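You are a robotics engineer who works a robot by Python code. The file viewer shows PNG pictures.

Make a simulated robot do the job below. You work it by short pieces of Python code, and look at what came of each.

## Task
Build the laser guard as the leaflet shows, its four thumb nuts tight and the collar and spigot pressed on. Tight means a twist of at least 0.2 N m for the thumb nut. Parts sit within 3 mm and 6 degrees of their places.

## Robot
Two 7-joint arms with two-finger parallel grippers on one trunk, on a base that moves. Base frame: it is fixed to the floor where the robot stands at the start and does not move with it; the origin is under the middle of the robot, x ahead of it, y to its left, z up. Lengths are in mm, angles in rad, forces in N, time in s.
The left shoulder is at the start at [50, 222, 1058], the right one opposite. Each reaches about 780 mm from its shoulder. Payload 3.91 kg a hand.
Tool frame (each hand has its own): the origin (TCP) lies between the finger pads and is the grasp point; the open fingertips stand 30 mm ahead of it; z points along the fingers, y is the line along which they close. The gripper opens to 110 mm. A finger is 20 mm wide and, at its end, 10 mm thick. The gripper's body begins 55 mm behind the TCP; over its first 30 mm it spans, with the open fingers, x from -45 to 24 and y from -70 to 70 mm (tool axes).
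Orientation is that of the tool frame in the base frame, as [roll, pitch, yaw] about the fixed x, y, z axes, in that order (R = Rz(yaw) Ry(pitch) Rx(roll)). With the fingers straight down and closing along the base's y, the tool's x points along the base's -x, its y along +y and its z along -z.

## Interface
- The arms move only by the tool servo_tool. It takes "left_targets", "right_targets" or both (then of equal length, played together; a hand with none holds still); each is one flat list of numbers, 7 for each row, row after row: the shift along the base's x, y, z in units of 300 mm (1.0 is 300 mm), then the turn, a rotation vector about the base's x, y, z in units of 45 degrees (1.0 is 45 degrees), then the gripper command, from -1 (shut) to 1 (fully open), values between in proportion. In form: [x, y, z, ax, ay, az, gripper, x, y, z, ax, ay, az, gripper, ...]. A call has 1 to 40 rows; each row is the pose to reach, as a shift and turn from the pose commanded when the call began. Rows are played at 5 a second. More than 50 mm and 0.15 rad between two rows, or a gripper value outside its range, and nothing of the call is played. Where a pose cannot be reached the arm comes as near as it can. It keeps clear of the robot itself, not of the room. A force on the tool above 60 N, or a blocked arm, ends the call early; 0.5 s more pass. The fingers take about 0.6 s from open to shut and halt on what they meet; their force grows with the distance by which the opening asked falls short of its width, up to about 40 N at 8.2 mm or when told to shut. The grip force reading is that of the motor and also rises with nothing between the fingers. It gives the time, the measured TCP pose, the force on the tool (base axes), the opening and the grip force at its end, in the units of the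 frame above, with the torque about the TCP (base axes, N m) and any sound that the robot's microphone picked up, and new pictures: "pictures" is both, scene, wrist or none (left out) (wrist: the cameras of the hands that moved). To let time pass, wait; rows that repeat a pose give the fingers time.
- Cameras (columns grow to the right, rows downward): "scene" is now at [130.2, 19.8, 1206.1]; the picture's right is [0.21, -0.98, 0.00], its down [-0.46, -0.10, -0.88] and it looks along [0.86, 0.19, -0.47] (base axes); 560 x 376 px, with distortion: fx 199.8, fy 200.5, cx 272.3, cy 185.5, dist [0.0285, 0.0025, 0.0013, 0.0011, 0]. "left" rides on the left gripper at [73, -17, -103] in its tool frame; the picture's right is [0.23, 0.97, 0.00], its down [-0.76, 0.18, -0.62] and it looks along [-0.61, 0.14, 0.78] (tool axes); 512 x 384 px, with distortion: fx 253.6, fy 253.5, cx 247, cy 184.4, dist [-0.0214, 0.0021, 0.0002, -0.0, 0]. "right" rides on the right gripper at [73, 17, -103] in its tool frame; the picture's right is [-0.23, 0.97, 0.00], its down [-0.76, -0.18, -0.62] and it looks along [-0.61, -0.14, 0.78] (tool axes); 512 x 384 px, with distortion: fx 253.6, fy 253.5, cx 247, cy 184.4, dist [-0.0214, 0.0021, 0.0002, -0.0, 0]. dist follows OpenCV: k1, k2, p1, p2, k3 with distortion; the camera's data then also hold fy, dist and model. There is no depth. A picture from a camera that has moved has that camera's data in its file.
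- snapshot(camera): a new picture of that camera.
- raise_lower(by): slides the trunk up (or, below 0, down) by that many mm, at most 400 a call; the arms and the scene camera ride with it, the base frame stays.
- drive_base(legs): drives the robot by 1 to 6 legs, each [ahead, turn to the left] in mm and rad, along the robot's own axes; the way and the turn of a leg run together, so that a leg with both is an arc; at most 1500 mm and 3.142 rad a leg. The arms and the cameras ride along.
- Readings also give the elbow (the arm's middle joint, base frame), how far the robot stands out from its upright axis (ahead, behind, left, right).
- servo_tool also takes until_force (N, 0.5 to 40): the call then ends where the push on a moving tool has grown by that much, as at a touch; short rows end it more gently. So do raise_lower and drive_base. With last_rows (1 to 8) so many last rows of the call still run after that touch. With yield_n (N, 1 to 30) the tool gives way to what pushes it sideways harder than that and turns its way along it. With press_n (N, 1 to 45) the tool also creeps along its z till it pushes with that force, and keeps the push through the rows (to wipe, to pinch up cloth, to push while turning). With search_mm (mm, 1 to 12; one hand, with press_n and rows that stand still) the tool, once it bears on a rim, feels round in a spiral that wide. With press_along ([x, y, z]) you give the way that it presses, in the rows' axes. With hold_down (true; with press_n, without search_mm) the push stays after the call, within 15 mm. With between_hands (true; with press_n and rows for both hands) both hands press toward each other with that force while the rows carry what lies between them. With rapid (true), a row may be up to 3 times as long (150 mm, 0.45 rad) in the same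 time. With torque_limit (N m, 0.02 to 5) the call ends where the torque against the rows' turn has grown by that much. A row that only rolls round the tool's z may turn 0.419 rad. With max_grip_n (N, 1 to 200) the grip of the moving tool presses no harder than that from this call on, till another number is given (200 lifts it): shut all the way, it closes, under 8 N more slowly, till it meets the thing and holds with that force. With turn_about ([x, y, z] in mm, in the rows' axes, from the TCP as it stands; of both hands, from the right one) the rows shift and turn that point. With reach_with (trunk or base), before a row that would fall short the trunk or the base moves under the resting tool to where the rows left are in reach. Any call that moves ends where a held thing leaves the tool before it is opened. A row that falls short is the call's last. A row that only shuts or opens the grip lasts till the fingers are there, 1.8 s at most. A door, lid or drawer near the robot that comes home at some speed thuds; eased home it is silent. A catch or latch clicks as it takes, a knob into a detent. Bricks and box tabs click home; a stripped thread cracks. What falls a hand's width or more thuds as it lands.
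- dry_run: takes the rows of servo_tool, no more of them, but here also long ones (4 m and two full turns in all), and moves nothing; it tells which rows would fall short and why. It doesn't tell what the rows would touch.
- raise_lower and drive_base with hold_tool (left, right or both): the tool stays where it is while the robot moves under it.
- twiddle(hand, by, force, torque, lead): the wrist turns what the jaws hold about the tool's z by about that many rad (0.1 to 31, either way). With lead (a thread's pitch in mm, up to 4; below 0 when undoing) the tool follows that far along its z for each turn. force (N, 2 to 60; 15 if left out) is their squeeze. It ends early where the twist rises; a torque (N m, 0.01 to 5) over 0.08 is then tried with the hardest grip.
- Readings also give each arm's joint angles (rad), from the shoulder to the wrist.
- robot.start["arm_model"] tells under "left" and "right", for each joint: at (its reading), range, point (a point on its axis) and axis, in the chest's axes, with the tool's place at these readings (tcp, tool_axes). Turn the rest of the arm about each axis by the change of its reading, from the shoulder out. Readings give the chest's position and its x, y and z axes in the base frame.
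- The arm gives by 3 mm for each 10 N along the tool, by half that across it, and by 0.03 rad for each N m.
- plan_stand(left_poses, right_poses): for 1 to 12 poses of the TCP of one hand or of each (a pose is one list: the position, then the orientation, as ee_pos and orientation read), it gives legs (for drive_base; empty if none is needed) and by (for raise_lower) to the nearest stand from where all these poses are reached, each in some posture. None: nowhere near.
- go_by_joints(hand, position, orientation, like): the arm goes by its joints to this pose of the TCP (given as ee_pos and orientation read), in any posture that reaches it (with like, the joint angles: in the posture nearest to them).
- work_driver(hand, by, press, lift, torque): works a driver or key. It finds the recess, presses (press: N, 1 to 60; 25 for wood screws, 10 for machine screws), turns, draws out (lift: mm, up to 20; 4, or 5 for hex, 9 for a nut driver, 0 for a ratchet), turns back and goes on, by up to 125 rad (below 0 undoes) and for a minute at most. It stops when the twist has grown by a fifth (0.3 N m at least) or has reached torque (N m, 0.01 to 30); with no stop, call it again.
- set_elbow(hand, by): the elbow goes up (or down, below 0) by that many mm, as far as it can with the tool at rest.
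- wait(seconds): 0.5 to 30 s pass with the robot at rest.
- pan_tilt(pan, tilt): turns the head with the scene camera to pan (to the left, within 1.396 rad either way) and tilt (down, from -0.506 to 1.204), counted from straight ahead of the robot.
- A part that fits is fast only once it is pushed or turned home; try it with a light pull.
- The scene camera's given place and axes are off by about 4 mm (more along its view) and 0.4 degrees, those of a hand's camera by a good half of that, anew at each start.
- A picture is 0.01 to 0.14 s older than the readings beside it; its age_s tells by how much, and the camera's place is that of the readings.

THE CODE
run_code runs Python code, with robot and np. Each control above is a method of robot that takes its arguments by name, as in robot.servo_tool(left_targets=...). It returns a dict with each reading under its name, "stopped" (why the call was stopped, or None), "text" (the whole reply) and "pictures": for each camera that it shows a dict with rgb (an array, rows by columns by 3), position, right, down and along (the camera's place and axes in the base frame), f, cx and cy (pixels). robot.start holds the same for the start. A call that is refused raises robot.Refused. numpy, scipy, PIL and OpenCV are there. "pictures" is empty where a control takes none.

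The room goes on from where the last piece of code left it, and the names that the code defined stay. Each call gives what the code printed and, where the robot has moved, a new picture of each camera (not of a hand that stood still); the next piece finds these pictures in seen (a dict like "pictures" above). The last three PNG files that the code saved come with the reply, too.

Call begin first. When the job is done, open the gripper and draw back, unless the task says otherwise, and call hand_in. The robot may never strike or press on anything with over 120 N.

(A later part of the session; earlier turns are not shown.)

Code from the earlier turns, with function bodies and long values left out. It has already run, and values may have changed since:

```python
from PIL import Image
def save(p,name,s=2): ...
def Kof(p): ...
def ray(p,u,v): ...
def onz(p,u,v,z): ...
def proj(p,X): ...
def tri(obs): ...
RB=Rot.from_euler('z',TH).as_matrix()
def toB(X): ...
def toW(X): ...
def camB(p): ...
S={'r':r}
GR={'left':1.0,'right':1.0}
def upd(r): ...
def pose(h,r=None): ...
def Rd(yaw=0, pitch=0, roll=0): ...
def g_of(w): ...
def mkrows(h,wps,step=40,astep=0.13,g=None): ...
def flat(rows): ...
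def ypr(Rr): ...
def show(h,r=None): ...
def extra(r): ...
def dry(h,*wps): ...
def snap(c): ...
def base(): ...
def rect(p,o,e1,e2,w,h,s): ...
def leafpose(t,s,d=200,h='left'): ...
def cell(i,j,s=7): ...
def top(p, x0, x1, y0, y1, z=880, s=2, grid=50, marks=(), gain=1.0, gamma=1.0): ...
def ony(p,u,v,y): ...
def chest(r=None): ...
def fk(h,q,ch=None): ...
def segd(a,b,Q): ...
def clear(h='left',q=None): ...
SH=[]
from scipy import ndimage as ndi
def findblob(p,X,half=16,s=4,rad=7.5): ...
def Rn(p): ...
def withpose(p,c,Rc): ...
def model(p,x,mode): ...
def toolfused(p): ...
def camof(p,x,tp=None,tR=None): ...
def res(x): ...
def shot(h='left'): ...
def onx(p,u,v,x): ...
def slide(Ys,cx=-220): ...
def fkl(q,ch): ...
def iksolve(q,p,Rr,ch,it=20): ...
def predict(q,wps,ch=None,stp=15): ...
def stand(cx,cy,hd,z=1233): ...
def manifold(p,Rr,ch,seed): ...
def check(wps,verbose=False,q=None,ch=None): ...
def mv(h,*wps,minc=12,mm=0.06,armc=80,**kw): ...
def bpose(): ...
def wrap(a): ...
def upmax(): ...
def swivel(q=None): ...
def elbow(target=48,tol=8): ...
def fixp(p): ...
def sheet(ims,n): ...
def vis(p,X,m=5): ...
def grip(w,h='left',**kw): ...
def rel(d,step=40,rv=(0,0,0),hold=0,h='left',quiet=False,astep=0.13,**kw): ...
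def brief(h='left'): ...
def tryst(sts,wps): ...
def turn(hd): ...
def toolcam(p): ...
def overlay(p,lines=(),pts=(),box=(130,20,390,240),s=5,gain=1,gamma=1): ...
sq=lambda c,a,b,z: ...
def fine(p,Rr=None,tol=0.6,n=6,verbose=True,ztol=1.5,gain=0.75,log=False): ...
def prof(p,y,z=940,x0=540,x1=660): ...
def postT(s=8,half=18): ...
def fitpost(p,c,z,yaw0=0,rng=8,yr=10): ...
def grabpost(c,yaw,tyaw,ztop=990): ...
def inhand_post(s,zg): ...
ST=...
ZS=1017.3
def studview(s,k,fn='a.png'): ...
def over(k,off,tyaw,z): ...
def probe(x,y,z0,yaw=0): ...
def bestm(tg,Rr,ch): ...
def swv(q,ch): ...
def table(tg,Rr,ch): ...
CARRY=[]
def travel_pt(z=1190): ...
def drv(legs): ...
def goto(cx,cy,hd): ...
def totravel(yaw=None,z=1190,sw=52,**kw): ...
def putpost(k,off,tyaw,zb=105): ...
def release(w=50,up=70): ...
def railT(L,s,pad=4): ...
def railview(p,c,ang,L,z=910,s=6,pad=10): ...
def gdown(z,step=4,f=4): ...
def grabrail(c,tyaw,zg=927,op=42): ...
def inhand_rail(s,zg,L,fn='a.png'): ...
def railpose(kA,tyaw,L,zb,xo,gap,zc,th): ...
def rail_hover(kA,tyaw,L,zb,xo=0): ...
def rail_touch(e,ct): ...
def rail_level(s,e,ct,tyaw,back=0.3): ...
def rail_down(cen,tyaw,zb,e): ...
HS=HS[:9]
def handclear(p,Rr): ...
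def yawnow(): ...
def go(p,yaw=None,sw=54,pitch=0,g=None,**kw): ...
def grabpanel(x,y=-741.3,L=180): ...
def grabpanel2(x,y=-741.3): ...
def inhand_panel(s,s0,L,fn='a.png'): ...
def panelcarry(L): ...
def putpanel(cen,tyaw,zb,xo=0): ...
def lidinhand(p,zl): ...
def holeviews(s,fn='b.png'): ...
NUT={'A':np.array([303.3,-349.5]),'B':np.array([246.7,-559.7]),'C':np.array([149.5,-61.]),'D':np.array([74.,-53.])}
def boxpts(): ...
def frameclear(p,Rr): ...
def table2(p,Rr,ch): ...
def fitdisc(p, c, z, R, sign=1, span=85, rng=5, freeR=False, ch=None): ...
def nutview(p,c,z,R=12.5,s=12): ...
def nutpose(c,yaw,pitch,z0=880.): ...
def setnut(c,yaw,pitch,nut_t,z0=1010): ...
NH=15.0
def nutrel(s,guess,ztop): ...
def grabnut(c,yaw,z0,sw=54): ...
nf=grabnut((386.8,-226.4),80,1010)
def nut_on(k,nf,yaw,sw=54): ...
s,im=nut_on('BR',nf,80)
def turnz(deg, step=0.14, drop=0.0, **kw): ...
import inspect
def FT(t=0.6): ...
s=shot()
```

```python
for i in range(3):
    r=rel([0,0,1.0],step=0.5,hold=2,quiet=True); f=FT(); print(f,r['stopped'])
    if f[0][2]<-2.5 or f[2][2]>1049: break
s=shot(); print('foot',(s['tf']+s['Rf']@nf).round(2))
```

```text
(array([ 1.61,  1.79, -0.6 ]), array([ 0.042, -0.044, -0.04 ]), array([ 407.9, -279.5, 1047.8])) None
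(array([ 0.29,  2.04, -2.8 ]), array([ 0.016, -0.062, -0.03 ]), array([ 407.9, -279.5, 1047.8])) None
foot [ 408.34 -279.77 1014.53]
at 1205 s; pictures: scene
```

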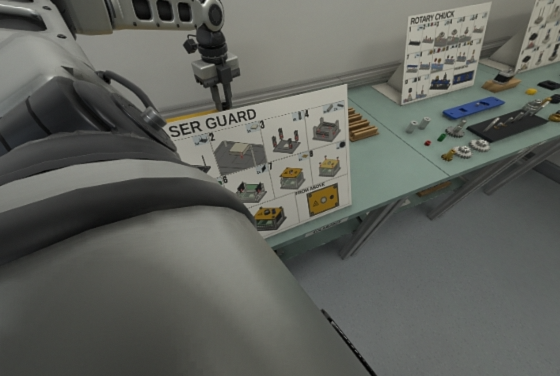

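```python
r=rel([0,0,-1.2],step=0.6,hold=2,quiet=True); print(FT())
grip(34)
print(swivel(),clear())
elbow(54,5)
print(swivel(),clear())
s=shot(); c,q=nutrel(s,ST['BR'],1029.5); print('nut',c.round(2),q,'tool',s['tf'].round(2),ypr(s['Rf']).round(1))
nutview(s,c,1029.5).save('a.png')
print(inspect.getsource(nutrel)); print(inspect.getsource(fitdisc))
print(S['r']["left joints allow a turn about the tool's z of"])
```

```text
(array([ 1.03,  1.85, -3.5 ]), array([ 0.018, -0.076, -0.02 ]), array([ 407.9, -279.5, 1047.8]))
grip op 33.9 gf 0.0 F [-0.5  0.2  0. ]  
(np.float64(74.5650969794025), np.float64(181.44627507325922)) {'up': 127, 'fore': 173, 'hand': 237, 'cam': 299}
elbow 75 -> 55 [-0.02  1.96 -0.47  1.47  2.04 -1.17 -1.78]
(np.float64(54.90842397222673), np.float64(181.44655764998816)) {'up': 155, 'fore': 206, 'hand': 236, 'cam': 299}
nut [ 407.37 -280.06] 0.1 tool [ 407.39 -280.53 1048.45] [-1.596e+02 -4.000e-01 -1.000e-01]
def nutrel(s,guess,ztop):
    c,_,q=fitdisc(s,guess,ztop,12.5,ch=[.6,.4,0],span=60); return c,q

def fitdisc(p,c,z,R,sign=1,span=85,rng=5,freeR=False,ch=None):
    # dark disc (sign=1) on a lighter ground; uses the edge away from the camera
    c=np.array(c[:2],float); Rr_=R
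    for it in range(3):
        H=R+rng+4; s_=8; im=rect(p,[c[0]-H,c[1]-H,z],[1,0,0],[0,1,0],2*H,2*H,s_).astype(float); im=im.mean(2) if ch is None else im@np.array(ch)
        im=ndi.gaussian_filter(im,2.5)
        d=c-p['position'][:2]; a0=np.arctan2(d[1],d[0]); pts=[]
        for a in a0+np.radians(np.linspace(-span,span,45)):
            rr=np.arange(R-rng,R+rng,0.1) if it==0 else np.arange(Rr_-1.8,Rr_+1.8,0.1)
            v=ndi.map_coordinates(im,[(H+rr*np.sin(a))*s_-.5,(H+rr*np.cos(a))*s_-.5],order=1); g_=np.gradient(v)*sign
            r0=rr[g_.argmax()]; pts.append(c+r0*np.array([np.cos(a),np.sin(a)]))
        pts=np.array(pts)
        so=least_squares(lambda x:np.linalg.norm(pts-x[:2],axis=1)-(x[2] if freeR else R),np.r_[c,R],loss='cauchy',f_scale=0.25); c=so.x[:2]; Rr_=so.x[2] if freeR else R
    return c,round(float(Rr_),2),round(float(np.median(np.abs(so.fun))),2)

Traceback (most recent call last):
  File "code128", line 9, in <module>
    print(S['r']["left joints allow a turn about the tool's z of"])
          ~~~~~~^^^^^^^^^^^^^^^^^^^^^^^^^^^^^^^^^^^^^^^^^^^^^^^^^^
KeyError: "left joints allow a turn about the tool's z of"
at 1209 s; pictures: scene, left, a.png
```

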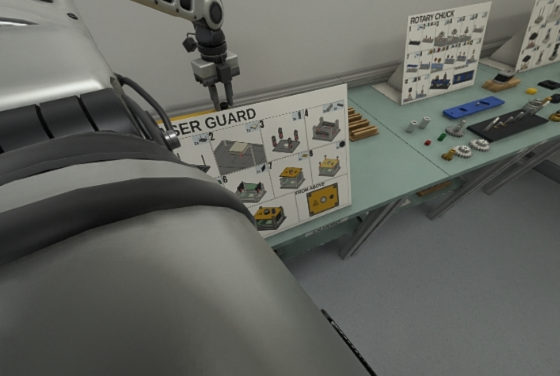

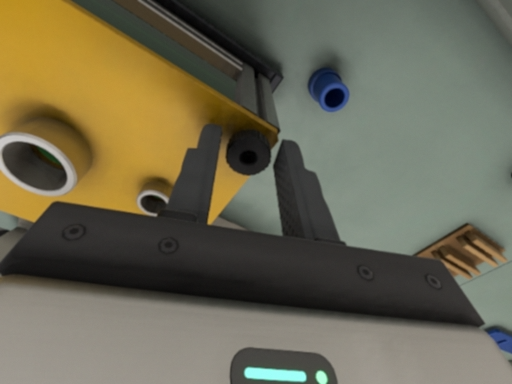

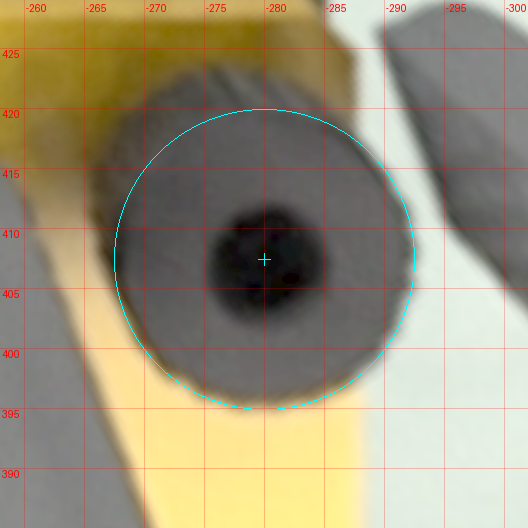

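```python
r=upd(robot.twiddle(hand='left',by=6.28,lead=1.25,torque=0.3,force=15)); print(r['text']); print(ypr(pose('left')[1]),pose('left')[0])
GR['left']=g_of(r['left_opening'])
s=shot()
for z in (1029.5,1028.5,1027.5,1026.5,1025):
    c,q=nutrel(s,ST['BR'],z); print(z,c.round(2),q)
print('tool',s['tf'].round(2),ypr(s['Rf']).round(1))
```

```text
clock: 1235.1
left_ee_pos: [1066.9, -36.2, 1046.2]
left_orientation: [3.138, -0.004, 0.998]
left_ft_force: [1.3, 0.7, -0.3]
left_mean force: [0.03, -0.13, 0.22]
left_ft_torque: [0.04, 0.0, -0.01]
left_opening: 38.6
left_gripper_force: 0.1
left_joint angles: [0.403, 1.765, -0.62, 1.475, 1.768, -1.379, -1.707]
left_elbow: [799.1, 67.9, 1287.3]
right_ee_pos: [388.0, -845.0, 1276.1]
right_orientation: [3.139, 0.001, 2.501]
right_ft_force: [0.4, 0.1, -0.1]
right_mean force: [0.16, 0.04, 0.16]
right_ft_torque: [-0.05, 0.02, 0.03]
right_opening: 110.0
right_gripper_force: 0.1
right_joint angles: [2.009, -0.169, 1.182, 1.812, 1.018, 1.876, 1.319]
right_elbow: [591.8, -658.7, 1368.2]
trunk travel left (down, up): [-481.0, 1.0]
robot x, y, heading: [452.6, -314.9, -0.651]
stands out: [382.0, 293.0, 695.0, 528.0]
chest position: [451.4, -319.2, 1237.9]
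chest axes: [[0.7979, -0.6028, 0.0], [0.6028, 0.7979, 0.0], [0.0, 0.0, 1.0]]
head pan, tilt: [0.901, 0.902]
stops so far: 1
fingers rolled: 6.283
strokes: 3
[-160.01881205   -0.22918312    0.20584389] [ 407.63916013 -279.03317926 1046.2       ]
1029.5 [ 407.17 -279.51] 0.09
1028.5 [ 406.55 -279.94] 0.09
1027.5 [ 405.92 -280.37] 0.09
1026.5 [ 405.31 -280.8 ] 0.09
1025 [ 404.38 -281.41] 0.09
tool [ 406.54 -279.89 1046.84] [-160.    -0.3    0.2]
at 1235 s; pictures: scene, left
```

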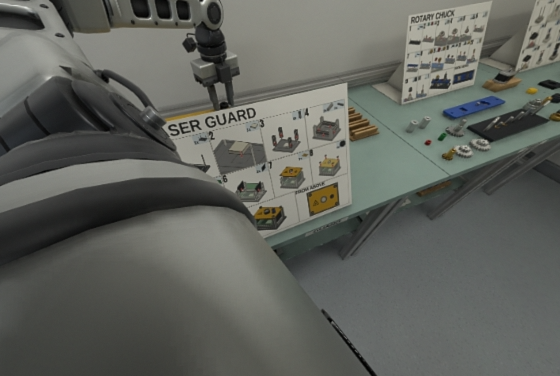

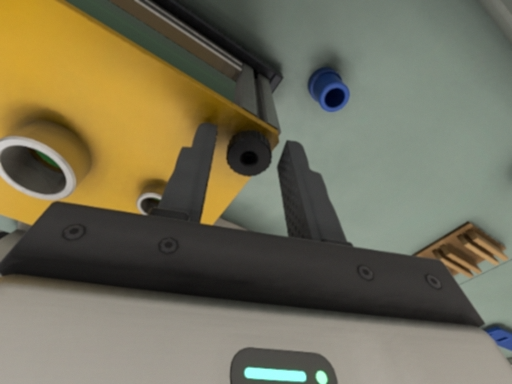

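```python
sA=SH[-2]; sB=SH[-1]
def tw(by,**kw):
    r=upd(robot.twiddle(hand='left',by=by,**kw)); GR['left']=g_of(r['left_opening'])
    t=r['text']; print(t[t.find('stops so far'):].replace('\n',' | '),'stopped:',r['stopped'],pose('left')[0].round(1),ypr(pose('left')[1]).round(1)); 
    if not t.startswith('clock'): print(t[:t.find('clock')])
    return r
r=tw(12.56,lead=1.25,torque=0.3,force=15)
s=shot()
for z in (1029.5,1027.5,1025):
    c,q=nutrel(s,ST['BR'],z); print(z,c.round(2),q)
print('tool',s['tf'].round(2),ypr(s['Rf']).round(1))
ims=[top(p,385,430,-305,-260,z=1010,s=11,grid=5,gain=1.3,gamma=0.6) for p in (sA,sB,s)]
W=Image.new('RGB',(sum(i.width for i in ims),ims[0].height)); x=0
for i in ims: W.paste(i,(x,0)); x+=i.width
W.save('a.png')
```

```text
stops so far: 1 | fingers rolled: 12.566 | strokes: 5 stopped: None [ 405.6 -280.1 1044.4] [-160.1   -0.8    0.9]
1029.5 [ 409.83 -278.61] 0.1
1027.5 [ 408.6  -279.45] 0.1
1025 [ 407.1  -280.53] 0.1
tool [ 406.89 -280.35 1044.35] [-160.1   -0.8    0.9]
at 1282 s; pictures: scene, a.png
```

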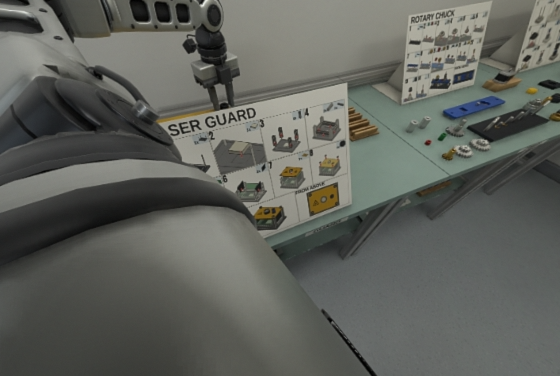

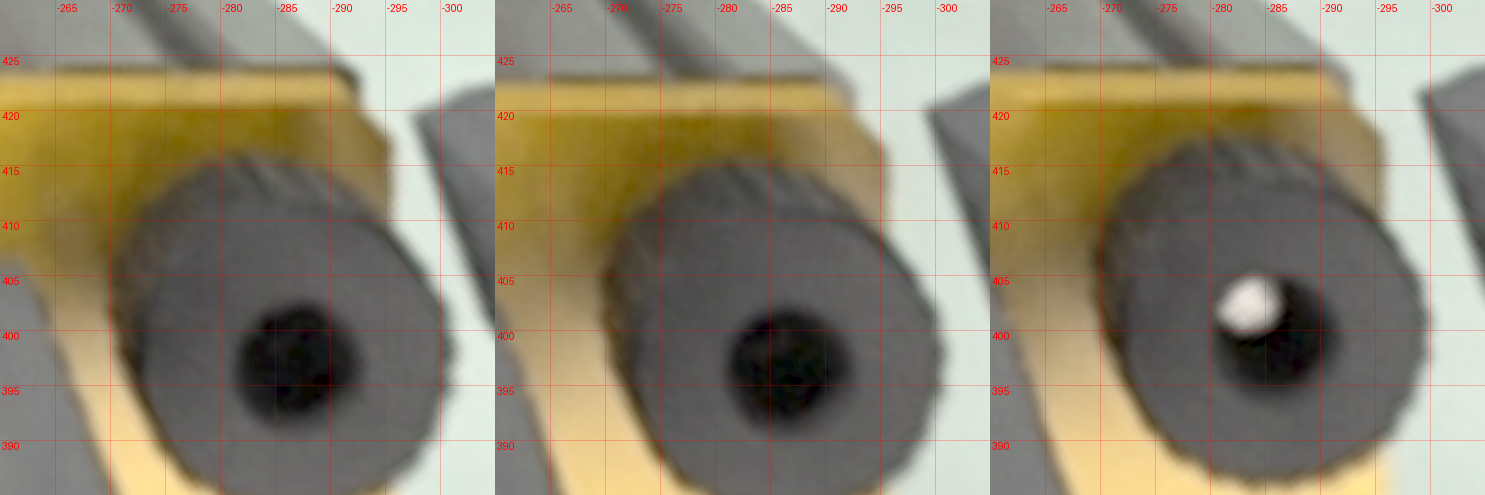

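```python
r=tw(6.28,lead=1.25,torque=0.3,force=15)
s=shot()
for z in (1029.5,1027.5,1025):
    c,q=nutrel(s,ST['BR'],z); print(z,c.round(2),q)
print('tool',s['tf'].round(2),ypr(s['Rf']).round(1))
ims=[top(p,385,430,-305,-260,z=1010,s=11,grid=5,gain=1.3,gamma=0.6) for p in (sA,SH[-2],s)]
def hcat(ims,fn='a.png'):
    W=Image.new('RGB',(sum(i.width for i in ims),max(i.height for i in ims))); x=0
    for i in ims: W.paste(i,(x,0)); x+=i.width
    W.save(fn)
hcat(ims)
```

```text
stops so far: 1 | fingers rolled: 3.316 | strokes: 4 | stopped: the twist at the wrist rose to the torque asked for stopped: the twist at the wrist rose to the torque asked for [ 407.8 -279.9 1044.5] [-169.4   -0.6    0.5]
1029.5 [ 410.22 -278.78] 0.1
1027.5 [ 408.9  -279.42] 0.1
1025 [ 407.23 -280.19] 0.09
tool [ 406.94 -280.12 1044.59] [-169.4   -0.6    0.5]
at 1313 s; pictures: scene, left, a.png
```

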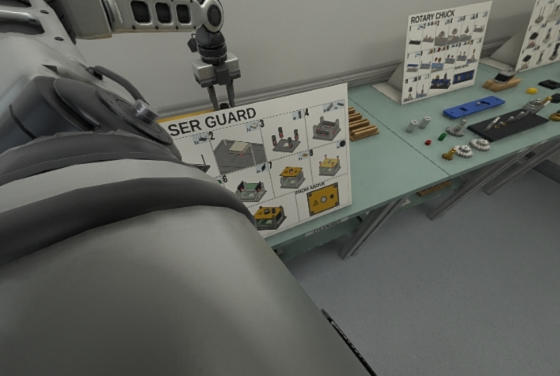

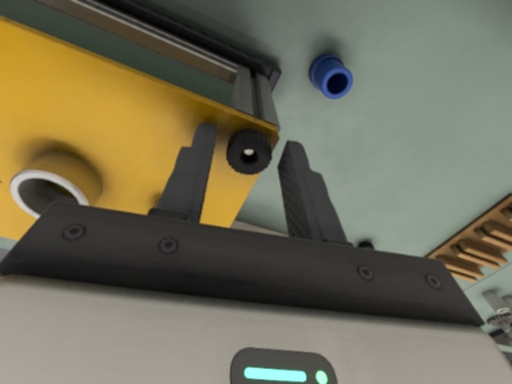

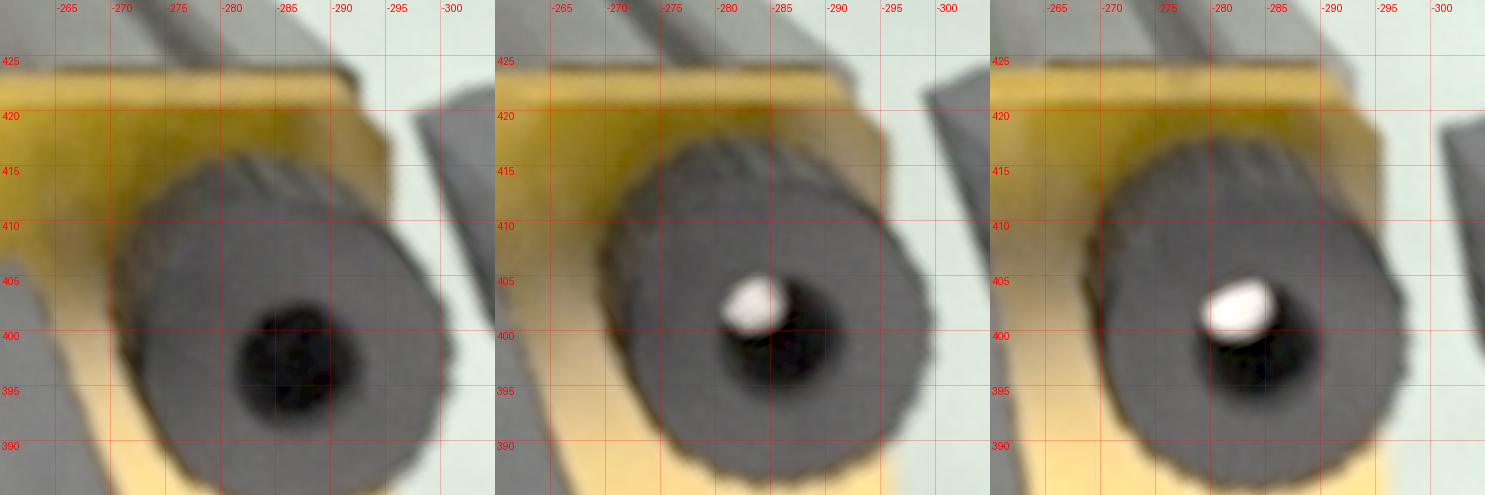

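```python
print(FT())
grip(0,max_grip_n=200)
f0=FT(1.0); print(f0,yawnow())
for i in range(6):
    r=rel([0,0,0],rv=(0,0,-0.012),hold=2,quiet=True,torque_limit=0.25); f=FT(0.5); print(f[0],f[1],round(yawnow(),2),r['stopped'],extra(r))
    if abs(f[1][2]-f0[1][2])>0.24 or r['stopped']: break
```

```text
(array([-0.02, -0.36, -0.5 ]), array([0.012, 0.016, 0.05 ]), array([ 407.9, -279.9, 1044.5]))
grip op 24.4 gf 40.2 F [0.5 0.9 0.3]  
(array([-0.52, -0.86,  0.5 ]), array([-0.03,  0.01,  0.02]), array([ 407.8, -279.9, 1044.5])) -169.41531988608935
[ 0.18 -0.26  0.4 ] [-0.004  0.028  0.12 ] -169.64 None 
[-0.67 -0.88 -1.3 ] [-0.042 -0.006  0.08 ] -170.56 None 
[ 0.42 -0.44  0.8 ] [-0.01  0.02  0.14] -170.96 None 
[ 0.12 -0.84  0.4 ] [0.   0.   0.12] -171.71 None 
[-0.12  0.34  0.3 ] [-0.002  0.014  0.1  ] -172.74 None 
[-0.28 -0.54  0.1 ] [-0.032 -0.026  0.11 ] -173.25 None
at 1324 s; pictures: scene, left
```

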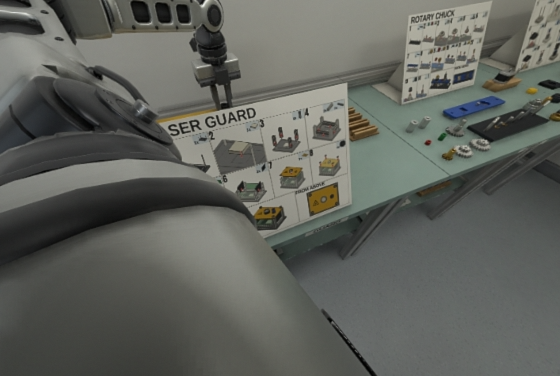

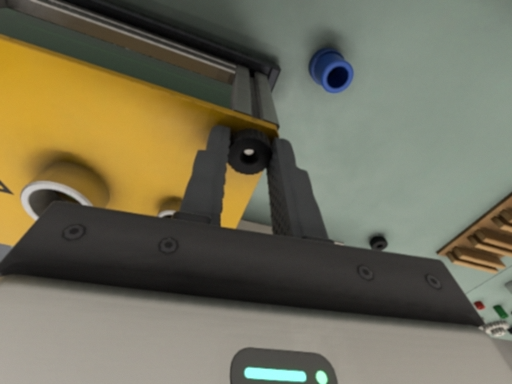

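```python
s0=shot()
for i in range(14):
    r=rel([0,0,0],rv=(0,0,-0.03),hold=2,quiet=True,torque_limit=0.25); f=FT(0.5); print(f[0],f[1],round(yawnow(),2),r['stopped'],extra(r),r['left_opening'])
    if abs(f[1][2])>0.27 or r['stopped']: break
s1=shot()
hcat([top(p,385,430,-305,-260,z=1025,s=14,grid=5,gain=1.6,gamma=0.6) for p in (s0,s1)])
```

```text
[0.32 0.26 0.6 ] [0.05 0.05 0.1 ] -174.97 None  24.4
[-0.84  0.38  0.1 ] [-0.014 -0.002  0.11 ] -176.58 None  24.4
[ 0.2 -0.4  0.2] [0.02 0.01 0.11] -178.41 None  24.4
[-0.4  0.3 -0.3] [0.006 0.008 0.11 ] -179.96 None  24.4
[-1.34  0.39 -0.1 ] [-0.028 -0.004  0.07 ] -181.91 None  24.4
[-1.77  0.97 -0.4 ] [-0.052 -0.036  0.14 ] -183.4 None  24.4
[-0.76  0.32  1.1 ] [0.002 0.036 0.09 ] -185.17 None  24.4
[-0.09 -0.94  0.2 ] [-0.03  0.01  0.12] -187.18 None  24.4
[-1.24  0.69  0.  ] [ 0.002 -0.014  0.15 ] -188.55 None  24.4
[-0.98 -0.13  0.4 ] [ 0.024 -0.018  0.09 ] -190.39 None  24.4
[-0.68  0.76  1.1 ] [ 0.006  0.008 -0.05 ] -191.59 stopped in row 3 (left hand): the torque grew by the amount asked; the commanded pose is now the measured one stopped in row 3 (left hand): the torque grew by the amount asked; the commanded pose is now the measured one 24.4
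at 1342 s; pictures: scene, left, a.png
```

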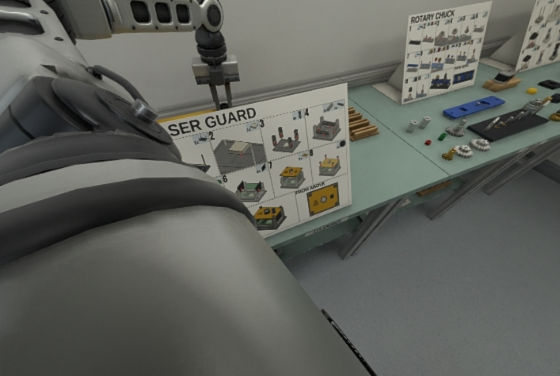

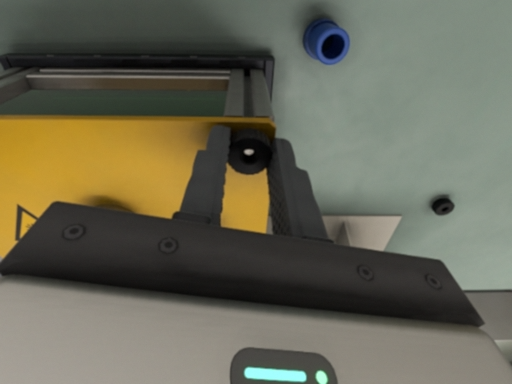

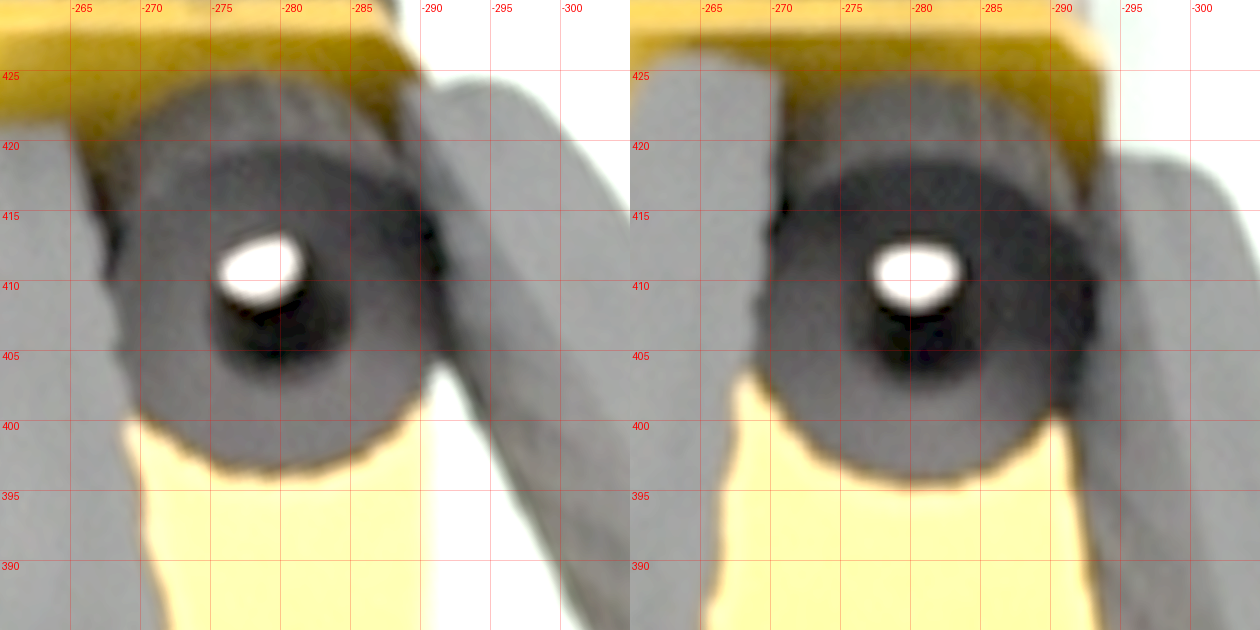

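```python
def knurl(p,c,z=1025,span=65):
    c,_,q=fitdisc(p,c,z,12.5,ch=[.6,.4,0],span=55)
    H=18;s_=10; im=rect(p,[c[0]-H,c[1]-H,z],[1,0,0],[0,1,0],2*H,2*H,s_).astype(float)@np.array([.6,.4,0])
    d=c-p['position'][:2]; a0=np.arctan2(d[1],d[0]); A=a0+np.radians(np.arange(-span,span+.1,1.0)); rr=np.arange(10.8,14.3,0.05); R_=[]
    for a in A:
        v=ndi.map_coordinates(im,[(H+rr*np.sin(a))*s_-.5,(H+rr*np.cos(a))*s_-.5],order=1); lo,hi=v[:8].mean(),v[-8:].mean()
        R_.append(rr[-1]-np.clip((v-lo)/(hi-lo+1e-6),0,1).sum()*0.05)
    R_=np.array(R_); R_=R_-np.polyval(np.polyfit(A-a0,R_,3),A-a0); return A,R_
import matplotlib
for nm,p in (('s0',s0),('s1',s1),('open',SH[-3])):
    A,R_=knurl(p,ST['BR']); w=np.hanning(len(A))
    sp=[(n,abs((R_*w*np.exp(-1j*n*A)).sum())/w.sum()*2,np.degrees(np.angle((R_*w*np.exp(-1j*n*A)).sum()))/n) for n in range(8,50,2)]
    print(nm,ypr(p['Rf'])[0].round(1),[(n,round(a,3),round(ph,1)) for n,a,ph in sorted(sp,key=lambda x:-x[1])[:4]])
```

```text
Traceback (most recent call last):
  File "code134", line 9, in <module>
    import matplotlib
ModuleNotFoundError: No module named 'matplotlib'
at 1342 s; pictures: none, as the robot has not moved
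```

```python
def kspec(p,c,span=65,z=1025):
    A,R_=knurl(p,c,z,span); w=np.hanning(len(A))
    sp=[(n,abs((R_*w*np.exp(-1j*n*A)).sum())/w.sum()*2,-np.degrees(np.angle((R_*w*np.exp(-1j*n*A)).sum()))/n) for n in range(8,50,2)]
    return [(n,round(float(a),3),round(float(ph),1)) for n,a,ph in sorted(sp,key=lambda x:-x[1])[:4]]
for nm,p in (('s0',s0),('s1',s1),('open',SH[-3]),('open',SH[-4])):
    print(nm,ypr(p['Rf'])[0].round(1),kspec(p,ST['BR']))
```

```text
s0 -173.2 [(24, 0.116, -1.5), (8, 0.089, -14.4), (22, 0.083, -4.3), (26, 0.064, 0.9)]
s1 168.4 [(24, 0.09, -3.9), (22, 0.077, -5.6), (8, 0.05, 17.8), (12, 0.047, 1.2)]
open -169.4 [(24, 0.092, 2.2), (22, 0.074, 0.1), (8, 0.066, -13.5), (26, 0.049, 4.2)]
open -160.1 [(24, 0.096, 5.7), (26, 0.068, -6.1), (8, 0.066, -6.2), (22, 0.063, 2.8)]
at 1342 s; pictures: none, as the robot has not moved
```

```python
def kph(p,c,z=1025,span=65):
    A,R_=knurl(p,c,z,span); w=np.hanning(len(A)); v=(R_*w*np.exp(-24j*A)).sum(); return round(float(-np.degrees(np.angle(v))/24),1),round(float(abs(v)/w.sum()*2),3)
print(FT(),yawnow())
for i in range(4):
    r=rel([0,0,0],rv=(0,0,-0.06),astep=0.02,hold=0,quiet=True,torque_limit=0.25); t0=r['left_ft_torque'][2]; f=FT(0.5); s=shot(); print(t0,f[0],f[1],round(yawnow(),2),r['stopped'],kph(s,ST['BR']))
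    if abs(f[1][2])>0.27 or (r['stopped'] and i>0): break
print(r['text'][:300])
```

```text
(array([-0.53,  1.28,  0.6 ]), array([ 0.01, -0.02, -0.05]), array([ 408. , -279.7, 1044.5])) -191.5887865576522
-0.12 [0.26 0.68 0.5 ] [-0.016 -0.038 -0.08 ] -191.88 stopped in row 3 (left hand): the torque grew by the amount asked; the commanded pose is now the measured one (-4.0, 0.085)
-0.11 [ 0.12 -0.34 -0.3 ] [ 0.016 -0.012 -0.1  ] -192.22 stopped in row 3 (left hand): the torque grew by the amount asked; the commanded pose is now the measured one (-4.7, 0.092)
clock: 1345.1
left_ee_pos: [1067.6, -36.5, 1044.5]
left_orientation: [3.134, -0.011, 0.432]
left_ft_force: [0.2, 0.6, 0.0]
left_ft_torque: [-0.03, -0.02, -0.11]
left_opening: 24.4
left_gripper_force: 40.1
left_joint angles: [0.539, 1.742, -0.726, 1.485, 1.731, -1.393, -2.262]
left_elbow: [796.1, 65.
at 1346 s; pictures: scene
```

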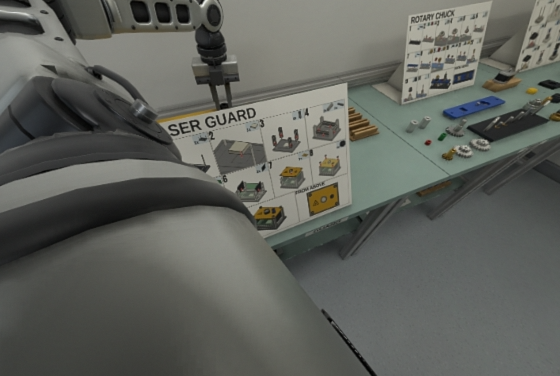

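```python
grip(36); print(FT())
go(None,-140)
s=fine(np.r_[ST['BR'],1044.0],Rd(-140),tol=0.5,n=4); print(kph(s,ST['BR']),kph(shot(),ST['BR']))
t0=S['r']['clock']
r=tw(0.5,lead=1.25,torque=0.3,force=15); print('dt',r['clock']-t0)
s=shot(); print(kph(s,ST['BR']),kph(shot(),ST['BR']))
```

```text
grip op 36.4 gf 0.0 F [ 0.4 -0.9 -0.2]  
(array([-0.34, -0.12, -0.1 ]), array([-0.032,  0.024,  0.01 ]), array([ 407. , -278.8, 1042. ]))
fine [ 406.9 -279.2 1043.8] [-1.4023e+02 -4.0000e-02  5.0000e-02] after 2
(-4.1, 0.062) (-3.9, 0.068)
stops so far: 1 | fingers rolled: 0.506 | strokes: 1 stopped: None [ 407.8 -279.2 1044.4] [-1.688e+02 -1.000e-01 -0.000e+00]
dt 5.7000000000000455
(-5.1, 0.08) (-5.1, 0.076)
at 1358 s; pictures: scene, left
```

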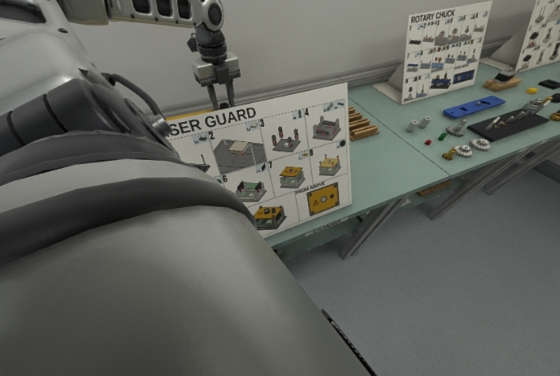

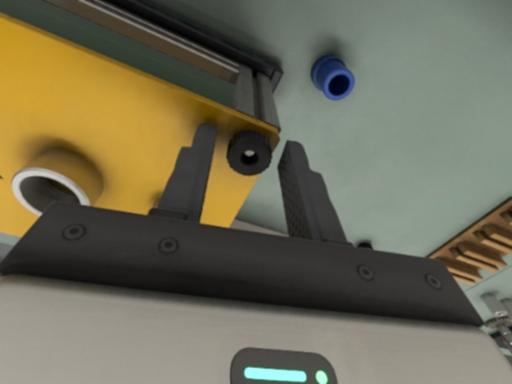

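```python
go(None,-140)
s=fine(np.r_[ST['BR'],1044.0],Rd(-140),tol=0.5,n=4); print('open',kph(s,ST['BR']),kph(shot(),ST['BR']))
grip(0,max_grip_n=200); print(FT(),yawnow(),kph(shot(),ST['BR']))
r=rel([0,0,0],rv=(0,0,-0.12),astep=0.012,hold=0,quiet=True,torque_limit=0.3); print(r['left_ft_torque'],round(yawnow(),2),r['stopped'],extra(r))
print(FT(),kph(shot(),ST['BR']))
grip(36); s=shot(); print('open',kph(s,ST['BR']),kph(shot(),ST['BR']),yawnow())
```

```text
fine [ 407.3 -279.5 1044.9] [-1.4001e+02 -8.0000e-02 -7.0000e-02] after 2
open (-5.0, 0.073) (-4.9, 0.065)
grip op 24.4 gf 40.6 F [-0.6 -1.   0.9]  
(array([ 0.98, -0.37, -1.1 ]), array([-0.026, -0.018, -0.02 ]), array([ 406.9, -278.2, 1044.7])) -140.0225849958781 (-5.1, 0.084)
[-0.03, -0.08, -0.02] -140.54 stopped in row 3 (left hand): the torque grew by the amount asked; the commanded pose is now the measured one stopped in row 3 (left hand): the torque grew by the amount asked; the commanded pose is now the measured one
(array([ 0.46,  0.28, -1.2 ]), array([-0.216, -0.037, -0.05 ]), array([ 406.9, -278.2, 1044.7])) (-5.9, 0.09)
grip op 36.5 gf 0.1 F [ 1.2 -0.4 -0.5]  
open (-5.2, 0.075) (-5.2, 0.075) -140.53824701149583
at 1365 s; pictures: scene, left
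```

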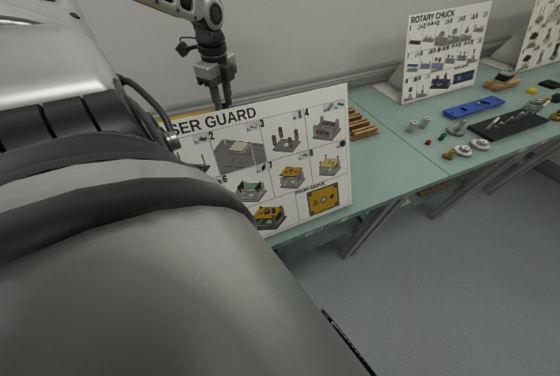

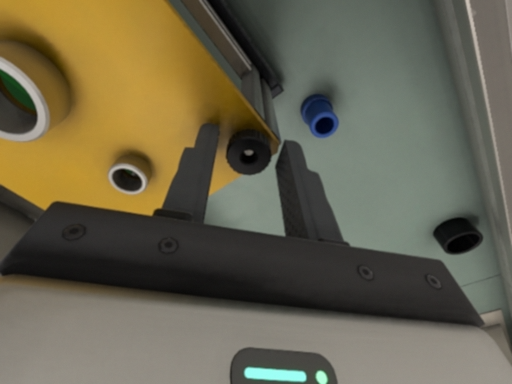

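```python
rel([0,0,60],step=15,quiet=True); CARRY[:]=[]
s=shot(); SPI_A=s
print(base())
```

```text
base [-250.2 -129.6    0. ] -74.5 chest z 1238.3 [-480.0, 3.0] [382.0, 293.0, 681.0, 528.0]
None
at 1366 s; pictures: scene, left
```

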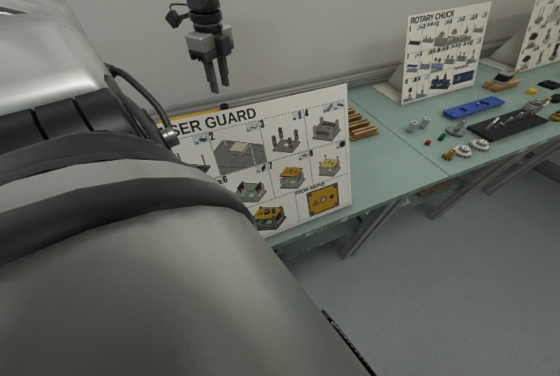

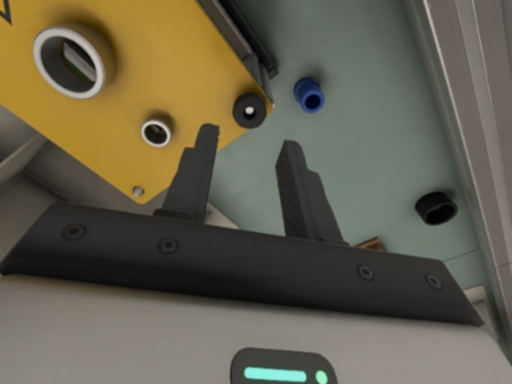

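```python
B=NUT['B']
for st in [(-250,-330,-90),(-250,-430,-90),(-250,-500,-90),(-250,-560,-90),(-250,-480,-75),(-300,-450,-90)]:
    print(st)
    for yaw in(-135,):
        for z in(913,1000,1190):
            table(np.r_[B,z],Rd(yaw),stand(*st))
print([ (y,round(handclear(np.r_[B,913.5],Rd(y)))) for y in range(-240,-40,20)])
```

```text
(-250, -330, -90)
[ 247. -560.  913.] 30:0.52/77 40:0.53/78 50:0.53/79 59:0.53/80 70:0.53/81 80:0.39/57 q7 -0.6
[ 247. -560. 1000.] 28:0.26/97 39:0.36/96 50:0.43/96 60:0.43/95 69:0.43/94 79:0.43/92 q7 -0.7
[ 247. -560. 1190.] 28:-0.16/209 41:-0.02/205 51:0.08/198 60:0.19/187 65:0.24/180 80:0.34/151 q7 -0.8
(-250, -430, -90)
[ 247. -560.  913.] 29:0.36/76 38:0.36/75 49:0.36/73 60:0.36/70 68:0.33/66 80:0.24/50 q7 -0.7
[ 247. -560. 1000.] 30:0.16/97 41:0.19/96 49:0.21/95 61:0.22/92 70:0.22/90 78:0.21/86 q7 -0.9
[ 247. -560. 1190.] 31:-0.33/209 40:-0.26/209 40:-0.26/209 40:-0.26/209 80:0.08/167 80:0.08/167 q7 -1.0
(-250, -500, -90)
[ 247. -560.  913.] 28:0.32/72 32:0.30/70 32:0.30/70 68:0.07/45 68:0.07/45 77:0.00/26 q7 -0.9
[ 247. -560. 1000.] 29:0.03/96 39:0.02/95 50:0.00/92 60:-0.01/89 69:-0.04/84 79:-0.06/76 q7 -1.1
[ 247. -560. 1190.] 30:-0.47/211 39:-0.43/211 48:-0.39/211 58:-0.33/210 67:-0.26/206 83:-0.14/180 q7 -1.2
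(-250, -560, -90)
[ 247. -560.  913.] 31:0.15/64 31:0.15/64 56:-0.05/43 61:-0.08/37 71:-0.16/20 81:-0.24/3 q7 -1.1
[ 247. -560. 1000.] 30:-0.09/96 39:-0.13/94 49:-0.16/90 57:-0.20/86 72:-0.25/75 82:-0.28/63 q7 -1.4
[ 247. -560. 1190.] 31:-0.56/228 39:-0.54/228 48:-0.52/228 53:-0.50/226 86:-0.32/194 86:-0.32/194 q7 -1.4
(-250, -480, -75)
[ 247. -560.  913.] 23:0.36/78 54:0.36/75 54:0.36/75 60:0.36/73 69:0.36/69 80:0.36/53 q7 -0.7
[ 247. -560. 1000.] 29:0.22/97 40:0.26/96 48:0.26/96 58:0.26/94 68:0.26/91 80:0.26/87 q7 -0.9
[ 247. -560. 1190.] 1:-0.51/204 1:-0.51/204 82:0.33/160 82:0.33/160 82:0.33/160 82:0.33/160 q7 -1.0
(-300, -450, -90)
[ 247. -560.  913.] 30:0.44/64 40:0.42/61 51:0.38/57 59:0.35/51 68:0.30/43 81:0.21/19 q7 -1.0
[ 247. -560. 1000.] 30:0.18/95 38:0.20/94 50:0.21/91 58:0.21/88 71:0.20/82 80:0.18/74 q7 -1.2
[ 247. -560. 1190.] 29:-0.27/247 37:-0.22/247 51:-0.13/245 61:-0.06/235 71:0.01/215 80:0.08/191 q7 -1.2
[(-240, 43), (-220, 43), (-200, 43), (-180, 43), (-160, 43), (-140, 43), (-120, 43), (-100, 43), (-80, 43), (-60, 43)]
at 1366 s; pictures: none, as the robot has not moved
```

```python
for st in [(-250,-330,-90),(-222,-330,-90),(-222,-374,-88)]:
    print(st)
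    for yaw,pi in((-135,0),(-180,0),(-180,8),(-180,14),(-200,12)):
        p,Rr=nutpose(B,yaw,pi); print(yaw,pi,end=' '); table(p,Rr,stand(*st))
        p=p+[0,0,200]; print('   up ',end=' '); table(p,Rr,stand(*st))
print(HS)
```

```text
(-250, -330, -90)
-135 0 [ 247. -560.  914.] 30:0.52/77 40:0.52/78 50:0.52/79 60:0.52/80 70:0.52/80 80:0.40/58 q7 -0.6
   up  [ 247. -560. 1114.] 30:-0.00/179 38:0.08/179 51:0.21/179 60:0.30/173 69:0.38/157 80:0.45/130 q7 -0.8
-180 0 [ 247. -560.  914.] 29:0.50/77 39:0.52/78 49:0.52/79 60:0.52/80 69:0.52/80 79:0.43/61 q7 -1.4
   up  [ 247. -560. 1114.] 31:0.00/179 39:0.09/179 47:0.17/179 61:0.30/172 69:0.38/156 80:0.45/129 q7 -1.5
-180 8 [ 250. -560.  914.] 30:0.54/100 39:0.61/101 50:0.63/102 60:0.63/102 70:0.63/82 80:0.40/56 q7 -1.7
   up  [ 250. -560. 1114.] 29:0.04/192 38:0.11/192 51:0.24/184 59:0.32/171 68:0.39/156 79:0.47/130 q7 -1.6
-180 14 [ 253. -560.  914.] 31:0.46/116 39:0.64/117 50:0.70/117 60:0.72/100 70:0.60/79 79:0.38/55 q7 -1.8
   up  [ 253. -560. 1114.] 28:0.07/201 40:0.18/192 49:0.25/182 58:0.33/170 70:0.43/148 78:0.46/131 q7 -1.7
-200 12 [ 251. -561.  914.] 29:0.54/109 38:0.63/110 50:0.71/111 59:0.71/102 69:0.65/81 80:0.34/54 q7 -2.1
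   up  [ 251. -561. 1114.] 30:0.09/200 39:0.17/193 48:0.26/184 61:0.38/165 69:0.46/149 81:0.38/125 q7 -2.0
(-222, -330, -90)
-135 0 [ 247. -560.  914.] 31:0.43/82 38:0.43/83 49:0.43/84 65:0.43/86 69:0.43/86 80:0.37/60 q7 -0.5
   up  [ 247. -560. 1114.] 30:-0.03/179 39:0.06/179 52:0.20/169 60:0.29/159 69:0.36/145 81:0.36/122 q7 -0.7
-180 0 [ 247. -560.  914.] 30:0.43/82 40:0.43/83 50:0.43/84 54:0.43/85 70:0.43/83 79:0.39/63 q7 -1.3
   up  [ 247. -560. 1114.] 31:-0.02/179 39:0.06/179 48:0.16/173 61:0.30/158 70:0.36/144 78:0.36/128 q7 -1.4
-180 8 [ 250. -560.  914.] 29:0.51/106 41:0.53/107 50:0.53/109 60:0.53/102 70:0.53/81 80:0.38/59 q7 -1.5
   up  [ 250. -560. 1114.] 31:0.01/181 39:0.09/178 52:0.22/168 60:0.30/157 69:0.38/144 80:0.46/122 q7 -1.5
-180 14 [ 253. -560.  914.] 29:0.48/123 39:0.61/125 49:0.61/116 59:0.61/99 69:0.61/81 79:0.38/59 q7 -1.7
   up  [ 253. -560. 1114.] 29:0.03/181 41:0.15/174 50:0.23/167 59:0.31/157 71:0.42/138 79:0.48/124 q7 -1.6
-200 12 [ 251. -561.  914.] 29:0.53/116 39:0.61/118 49:0.61/117 59:0.61/100 69:0.61/82 80:0.34/59 q7 -2.0
   up  [ 251. -561. 1114.] 31:0.06/180 40:0.14/175 48:0.23/168 62:0.37/153 70:0.44/140 81:0.40/119 q7 -1.9
(-222, -374, -88)
-135 0 [ 247. -560.  914.] 29:0.35/83 39:0.35/83 49:0.35/84 49:0.35/84 72:0.35/80 81:0.35/59 q7 -0.5
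   up  [ 247. -560. 1114.] 31:-0.09/179 39:-0.00/179 47:0.08/175 61:0.21/162 73:0.28/142 81:0.28/125 q7 -0.7
-180 0 [ 247. -560.  914.] 28:0.35/83 40:0.35/83 50:0.35/84 50:0.35/84 73:0.35/77 79:0.35/62 q7 -1.3
   up  [ 247. -560. 1114.] 28:-0.12/179 40:0.00/179 48:0.09/175 61:0.22/161 70:0.28/147 81:0.28/124 q7 -1.5
-180 8 [ 250. -560.  914.] 30:0.46/107 39:0.46/107 48:0.46/108 60:0.46/103 71:0.46/81 80:0.42/60 q7 -1.6
   up  [ 250. -560. 1114.] 29:-0.06/182 41:0.05/178 50:0.13/172 58:0.21/163 71:0.32/143 79:0.38/127 q7 -1.6
-180 14 [ 253. -560.  914.] 28:0.53/123 39:0.54/124 50:0.54/115 59:0.54/101 69:0.54/82 79:0.42/60 q7 -1.7
   up  [ 253. -560. 1114.] 29:-0.01/181 37:0.06/178 50:0.17/169 59:0.24/160 67:0.31/147 79:0.40/124 q7 -1.7
-200 12 [ 251. -561.  914.] 29:0.52/118 40:0.53/118 50:0.53/117 60:0.53/101 70:0.53/82 80:0.38/57 q7 -2.0
   up  [ 251. -561. 1114.] 28:-0.02/181 40:0.10/176 49:0.18/170 58:0.26/160 71:0.37/141 78:0.42/126 q7 -1.9
[((73, -17, -103), 33), ((50, -10, -125), 25), ((0, 0, -190), 55), ((0, 0, -150), 50), ((-10, 0, -105), 48), ((-10, 40, -100), 38), ((-10, -40, -100), 38), ((-10, 45, -70), 38), ((-10, -45, -70), 38)]
at 1366 s; pictures: none, as the robot has not moved
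```

```python
print(travel_pt(),pose('left')[0])
totravel(-150)
goto(-242,-330,-90)
print(pose('left')[0],clear(),swivel())
p,Rr=nutpose(B,-180,12)
print(check([(p+[60,0,200],Rd(-180)),(p+[20,0,110],Rr),(p,Rr)]))
```

```text
[ 424.49727977 -279.78004921 1190.        ] [ 405.33689377 -279.41992153 1103.6       ]
elbow 59 -> 50 [-0.06  2.2  -0.36  1.24  2.3  -1.44 -1.8 ]
base [-243.5 -331.8    0. ] -90.14 chest z 1234.7 [-478.0, 4.0] [388.0, 293.0, 708.0, 528.0]
[ 370.85733838 -657.62755004 1189.        ] {'up': 180, 'fore': 259, 'hand': 248, 'cam': 320} (np.float64(50.29186920100899), np.float64(146.66180598387032))
{'margin': 0.26, 'joint': 2, 'err': np.float64(0.0), 'up': 132, 'fore': 115, 'q': [0.33, 1.89, -1.14, 1.85, 2.03, -0.77, -1.82], 'elb': [266.0, -364.0, 1310.0]}
at 1373 s; pictures: scene, right, left
```

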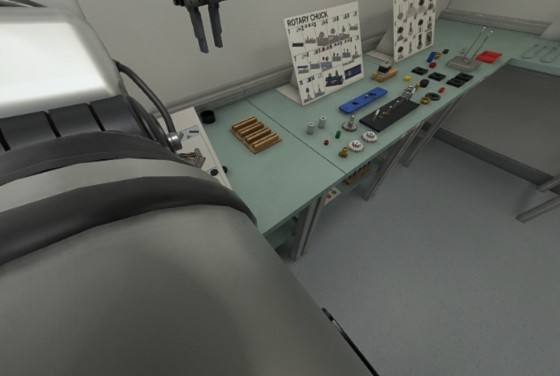

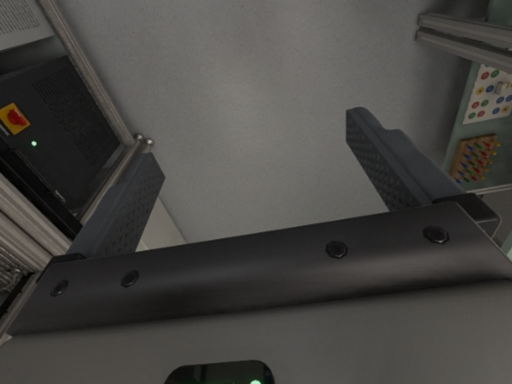

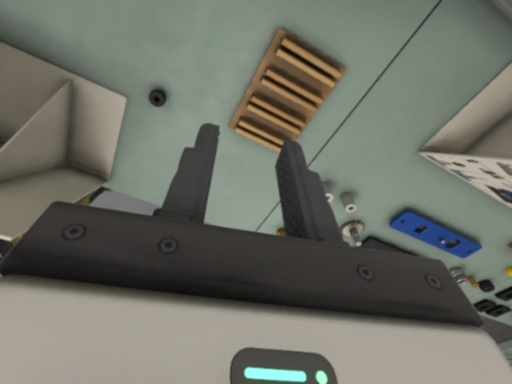

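```python
GR['left']=g_of(40)
mv('left',(p+[50,-20,200],Rd(-180)),quiet=True); elbow(46,5)
mv('left',(p+[15,0,90],Rr),quiet=True); print(clear(),swivel())
s=shot(); c,q=nutrel(s,B,880+NH); print(c.round(1),q)
hcat([nutview(s,c,880+NH),top(s,180,320,-630,-490,z=880,s=4,grid=20)])
```

```text
{'up': 162, 'fore': 141, 'hand': 128, 'cam': 197} (np.float64(47.89627631040604), np.float64(224.65435306294947))
[ 245.5 -560.6] 0.09
at 1375 s; pictures: scene, left, a.png
```

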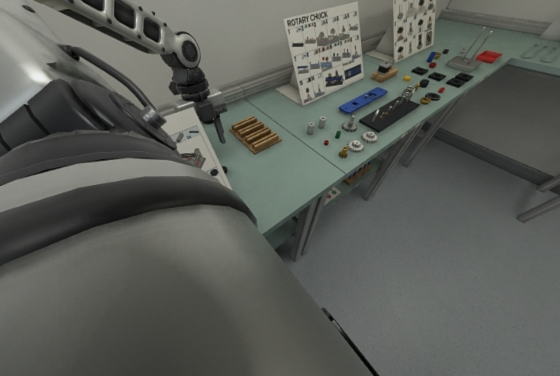

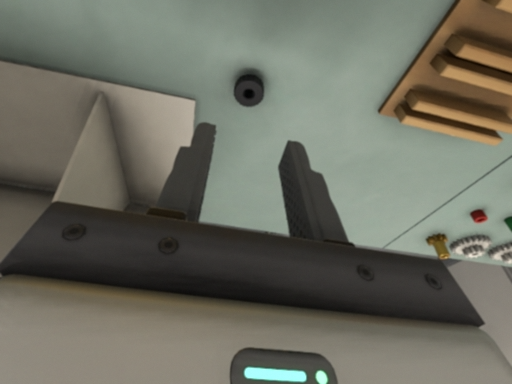

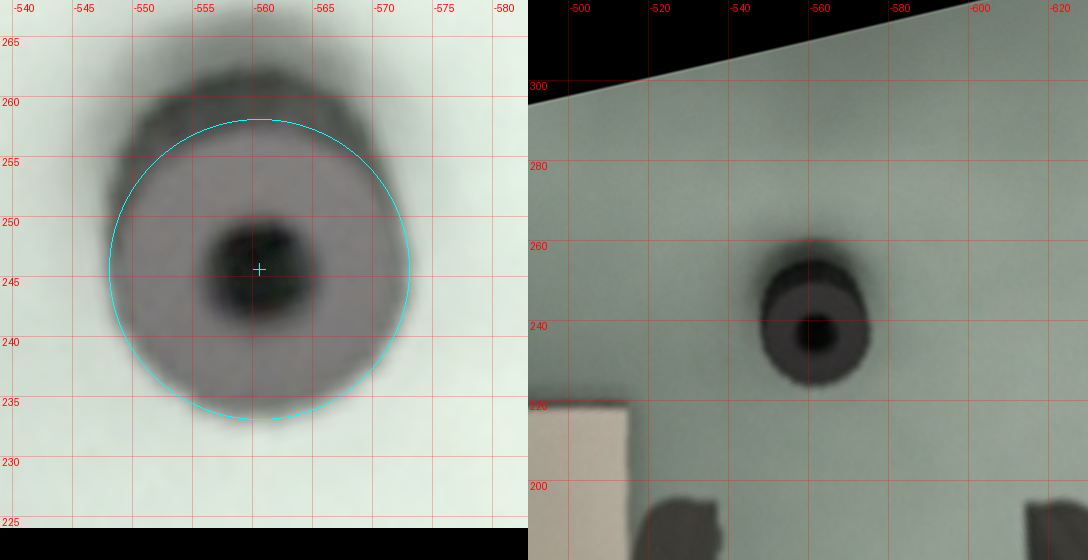

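```python
def picktilt(c,yaw,pitch,z0=880.,w=40):
    p,Rr=nutpose(c,yaw,pitch,z0)
    mv('left',(p+[0,0,28],Rr),quiet=True,step=25,g=g_of(w))
    s=fine(p+[0,0,24],Rr,tol=1.0,n=2,verbose=False); c,q=nutrel(s,c,z0+NH); print('nut',c.round(1),q,clear())
    p,Rr=nutpose(c,yaw,pitch,z0)
    r=rel(p+[0,0,1]-s['tf'],step=3,until_force=4,quiet=True); assert not r['stopped']
    for i in range(4):
        s=shot(); c,q=nutrel(s,c,z0+NH); p,_=nutpose(c,yaw,pitch,z0); e=p-s['tf']
        if np.abs(e[:2]).max()<0.8 and abs(e[2])<1.0: break
        r=rel(e*0.7,hold=2,quiet=True,until_force=4); assert not r['stopped']
    print('e',e.round(2),q,i,clear())
    grip(0,max_grip_n=25)
    s0=shot(); c,q=nutrel(s0,c,z0+NH); nut_t=s0['Rf'].T@(np.r_[c,z0]-s0['tf']); print('nut_t',nut_t.round(2),q)
    rel([0,0,25],step=8,hold=1,quiet=True); print('op',S['r']['left_opening'])
    return nut_t
nut_t=picktilt(c,-180,12)
```

```text
nut [ 247.2 -560.5] 0.1 {'up': 142, 'fore': 115, 'hand': 130, 'cam': 214}
e [ 0.66 -0.29 -0.92] 0.09 0 {'up': 133, 'fore': 114, 'hand': 137, 'cam': 204}
grip op 24.8 gf 23.1 F [ 0.9 -0.5  0.1]  
nut_t [ 2.83 -0.32 34.95] 0.1
op 24.8
at 1382 s; pictures: scene, left
```

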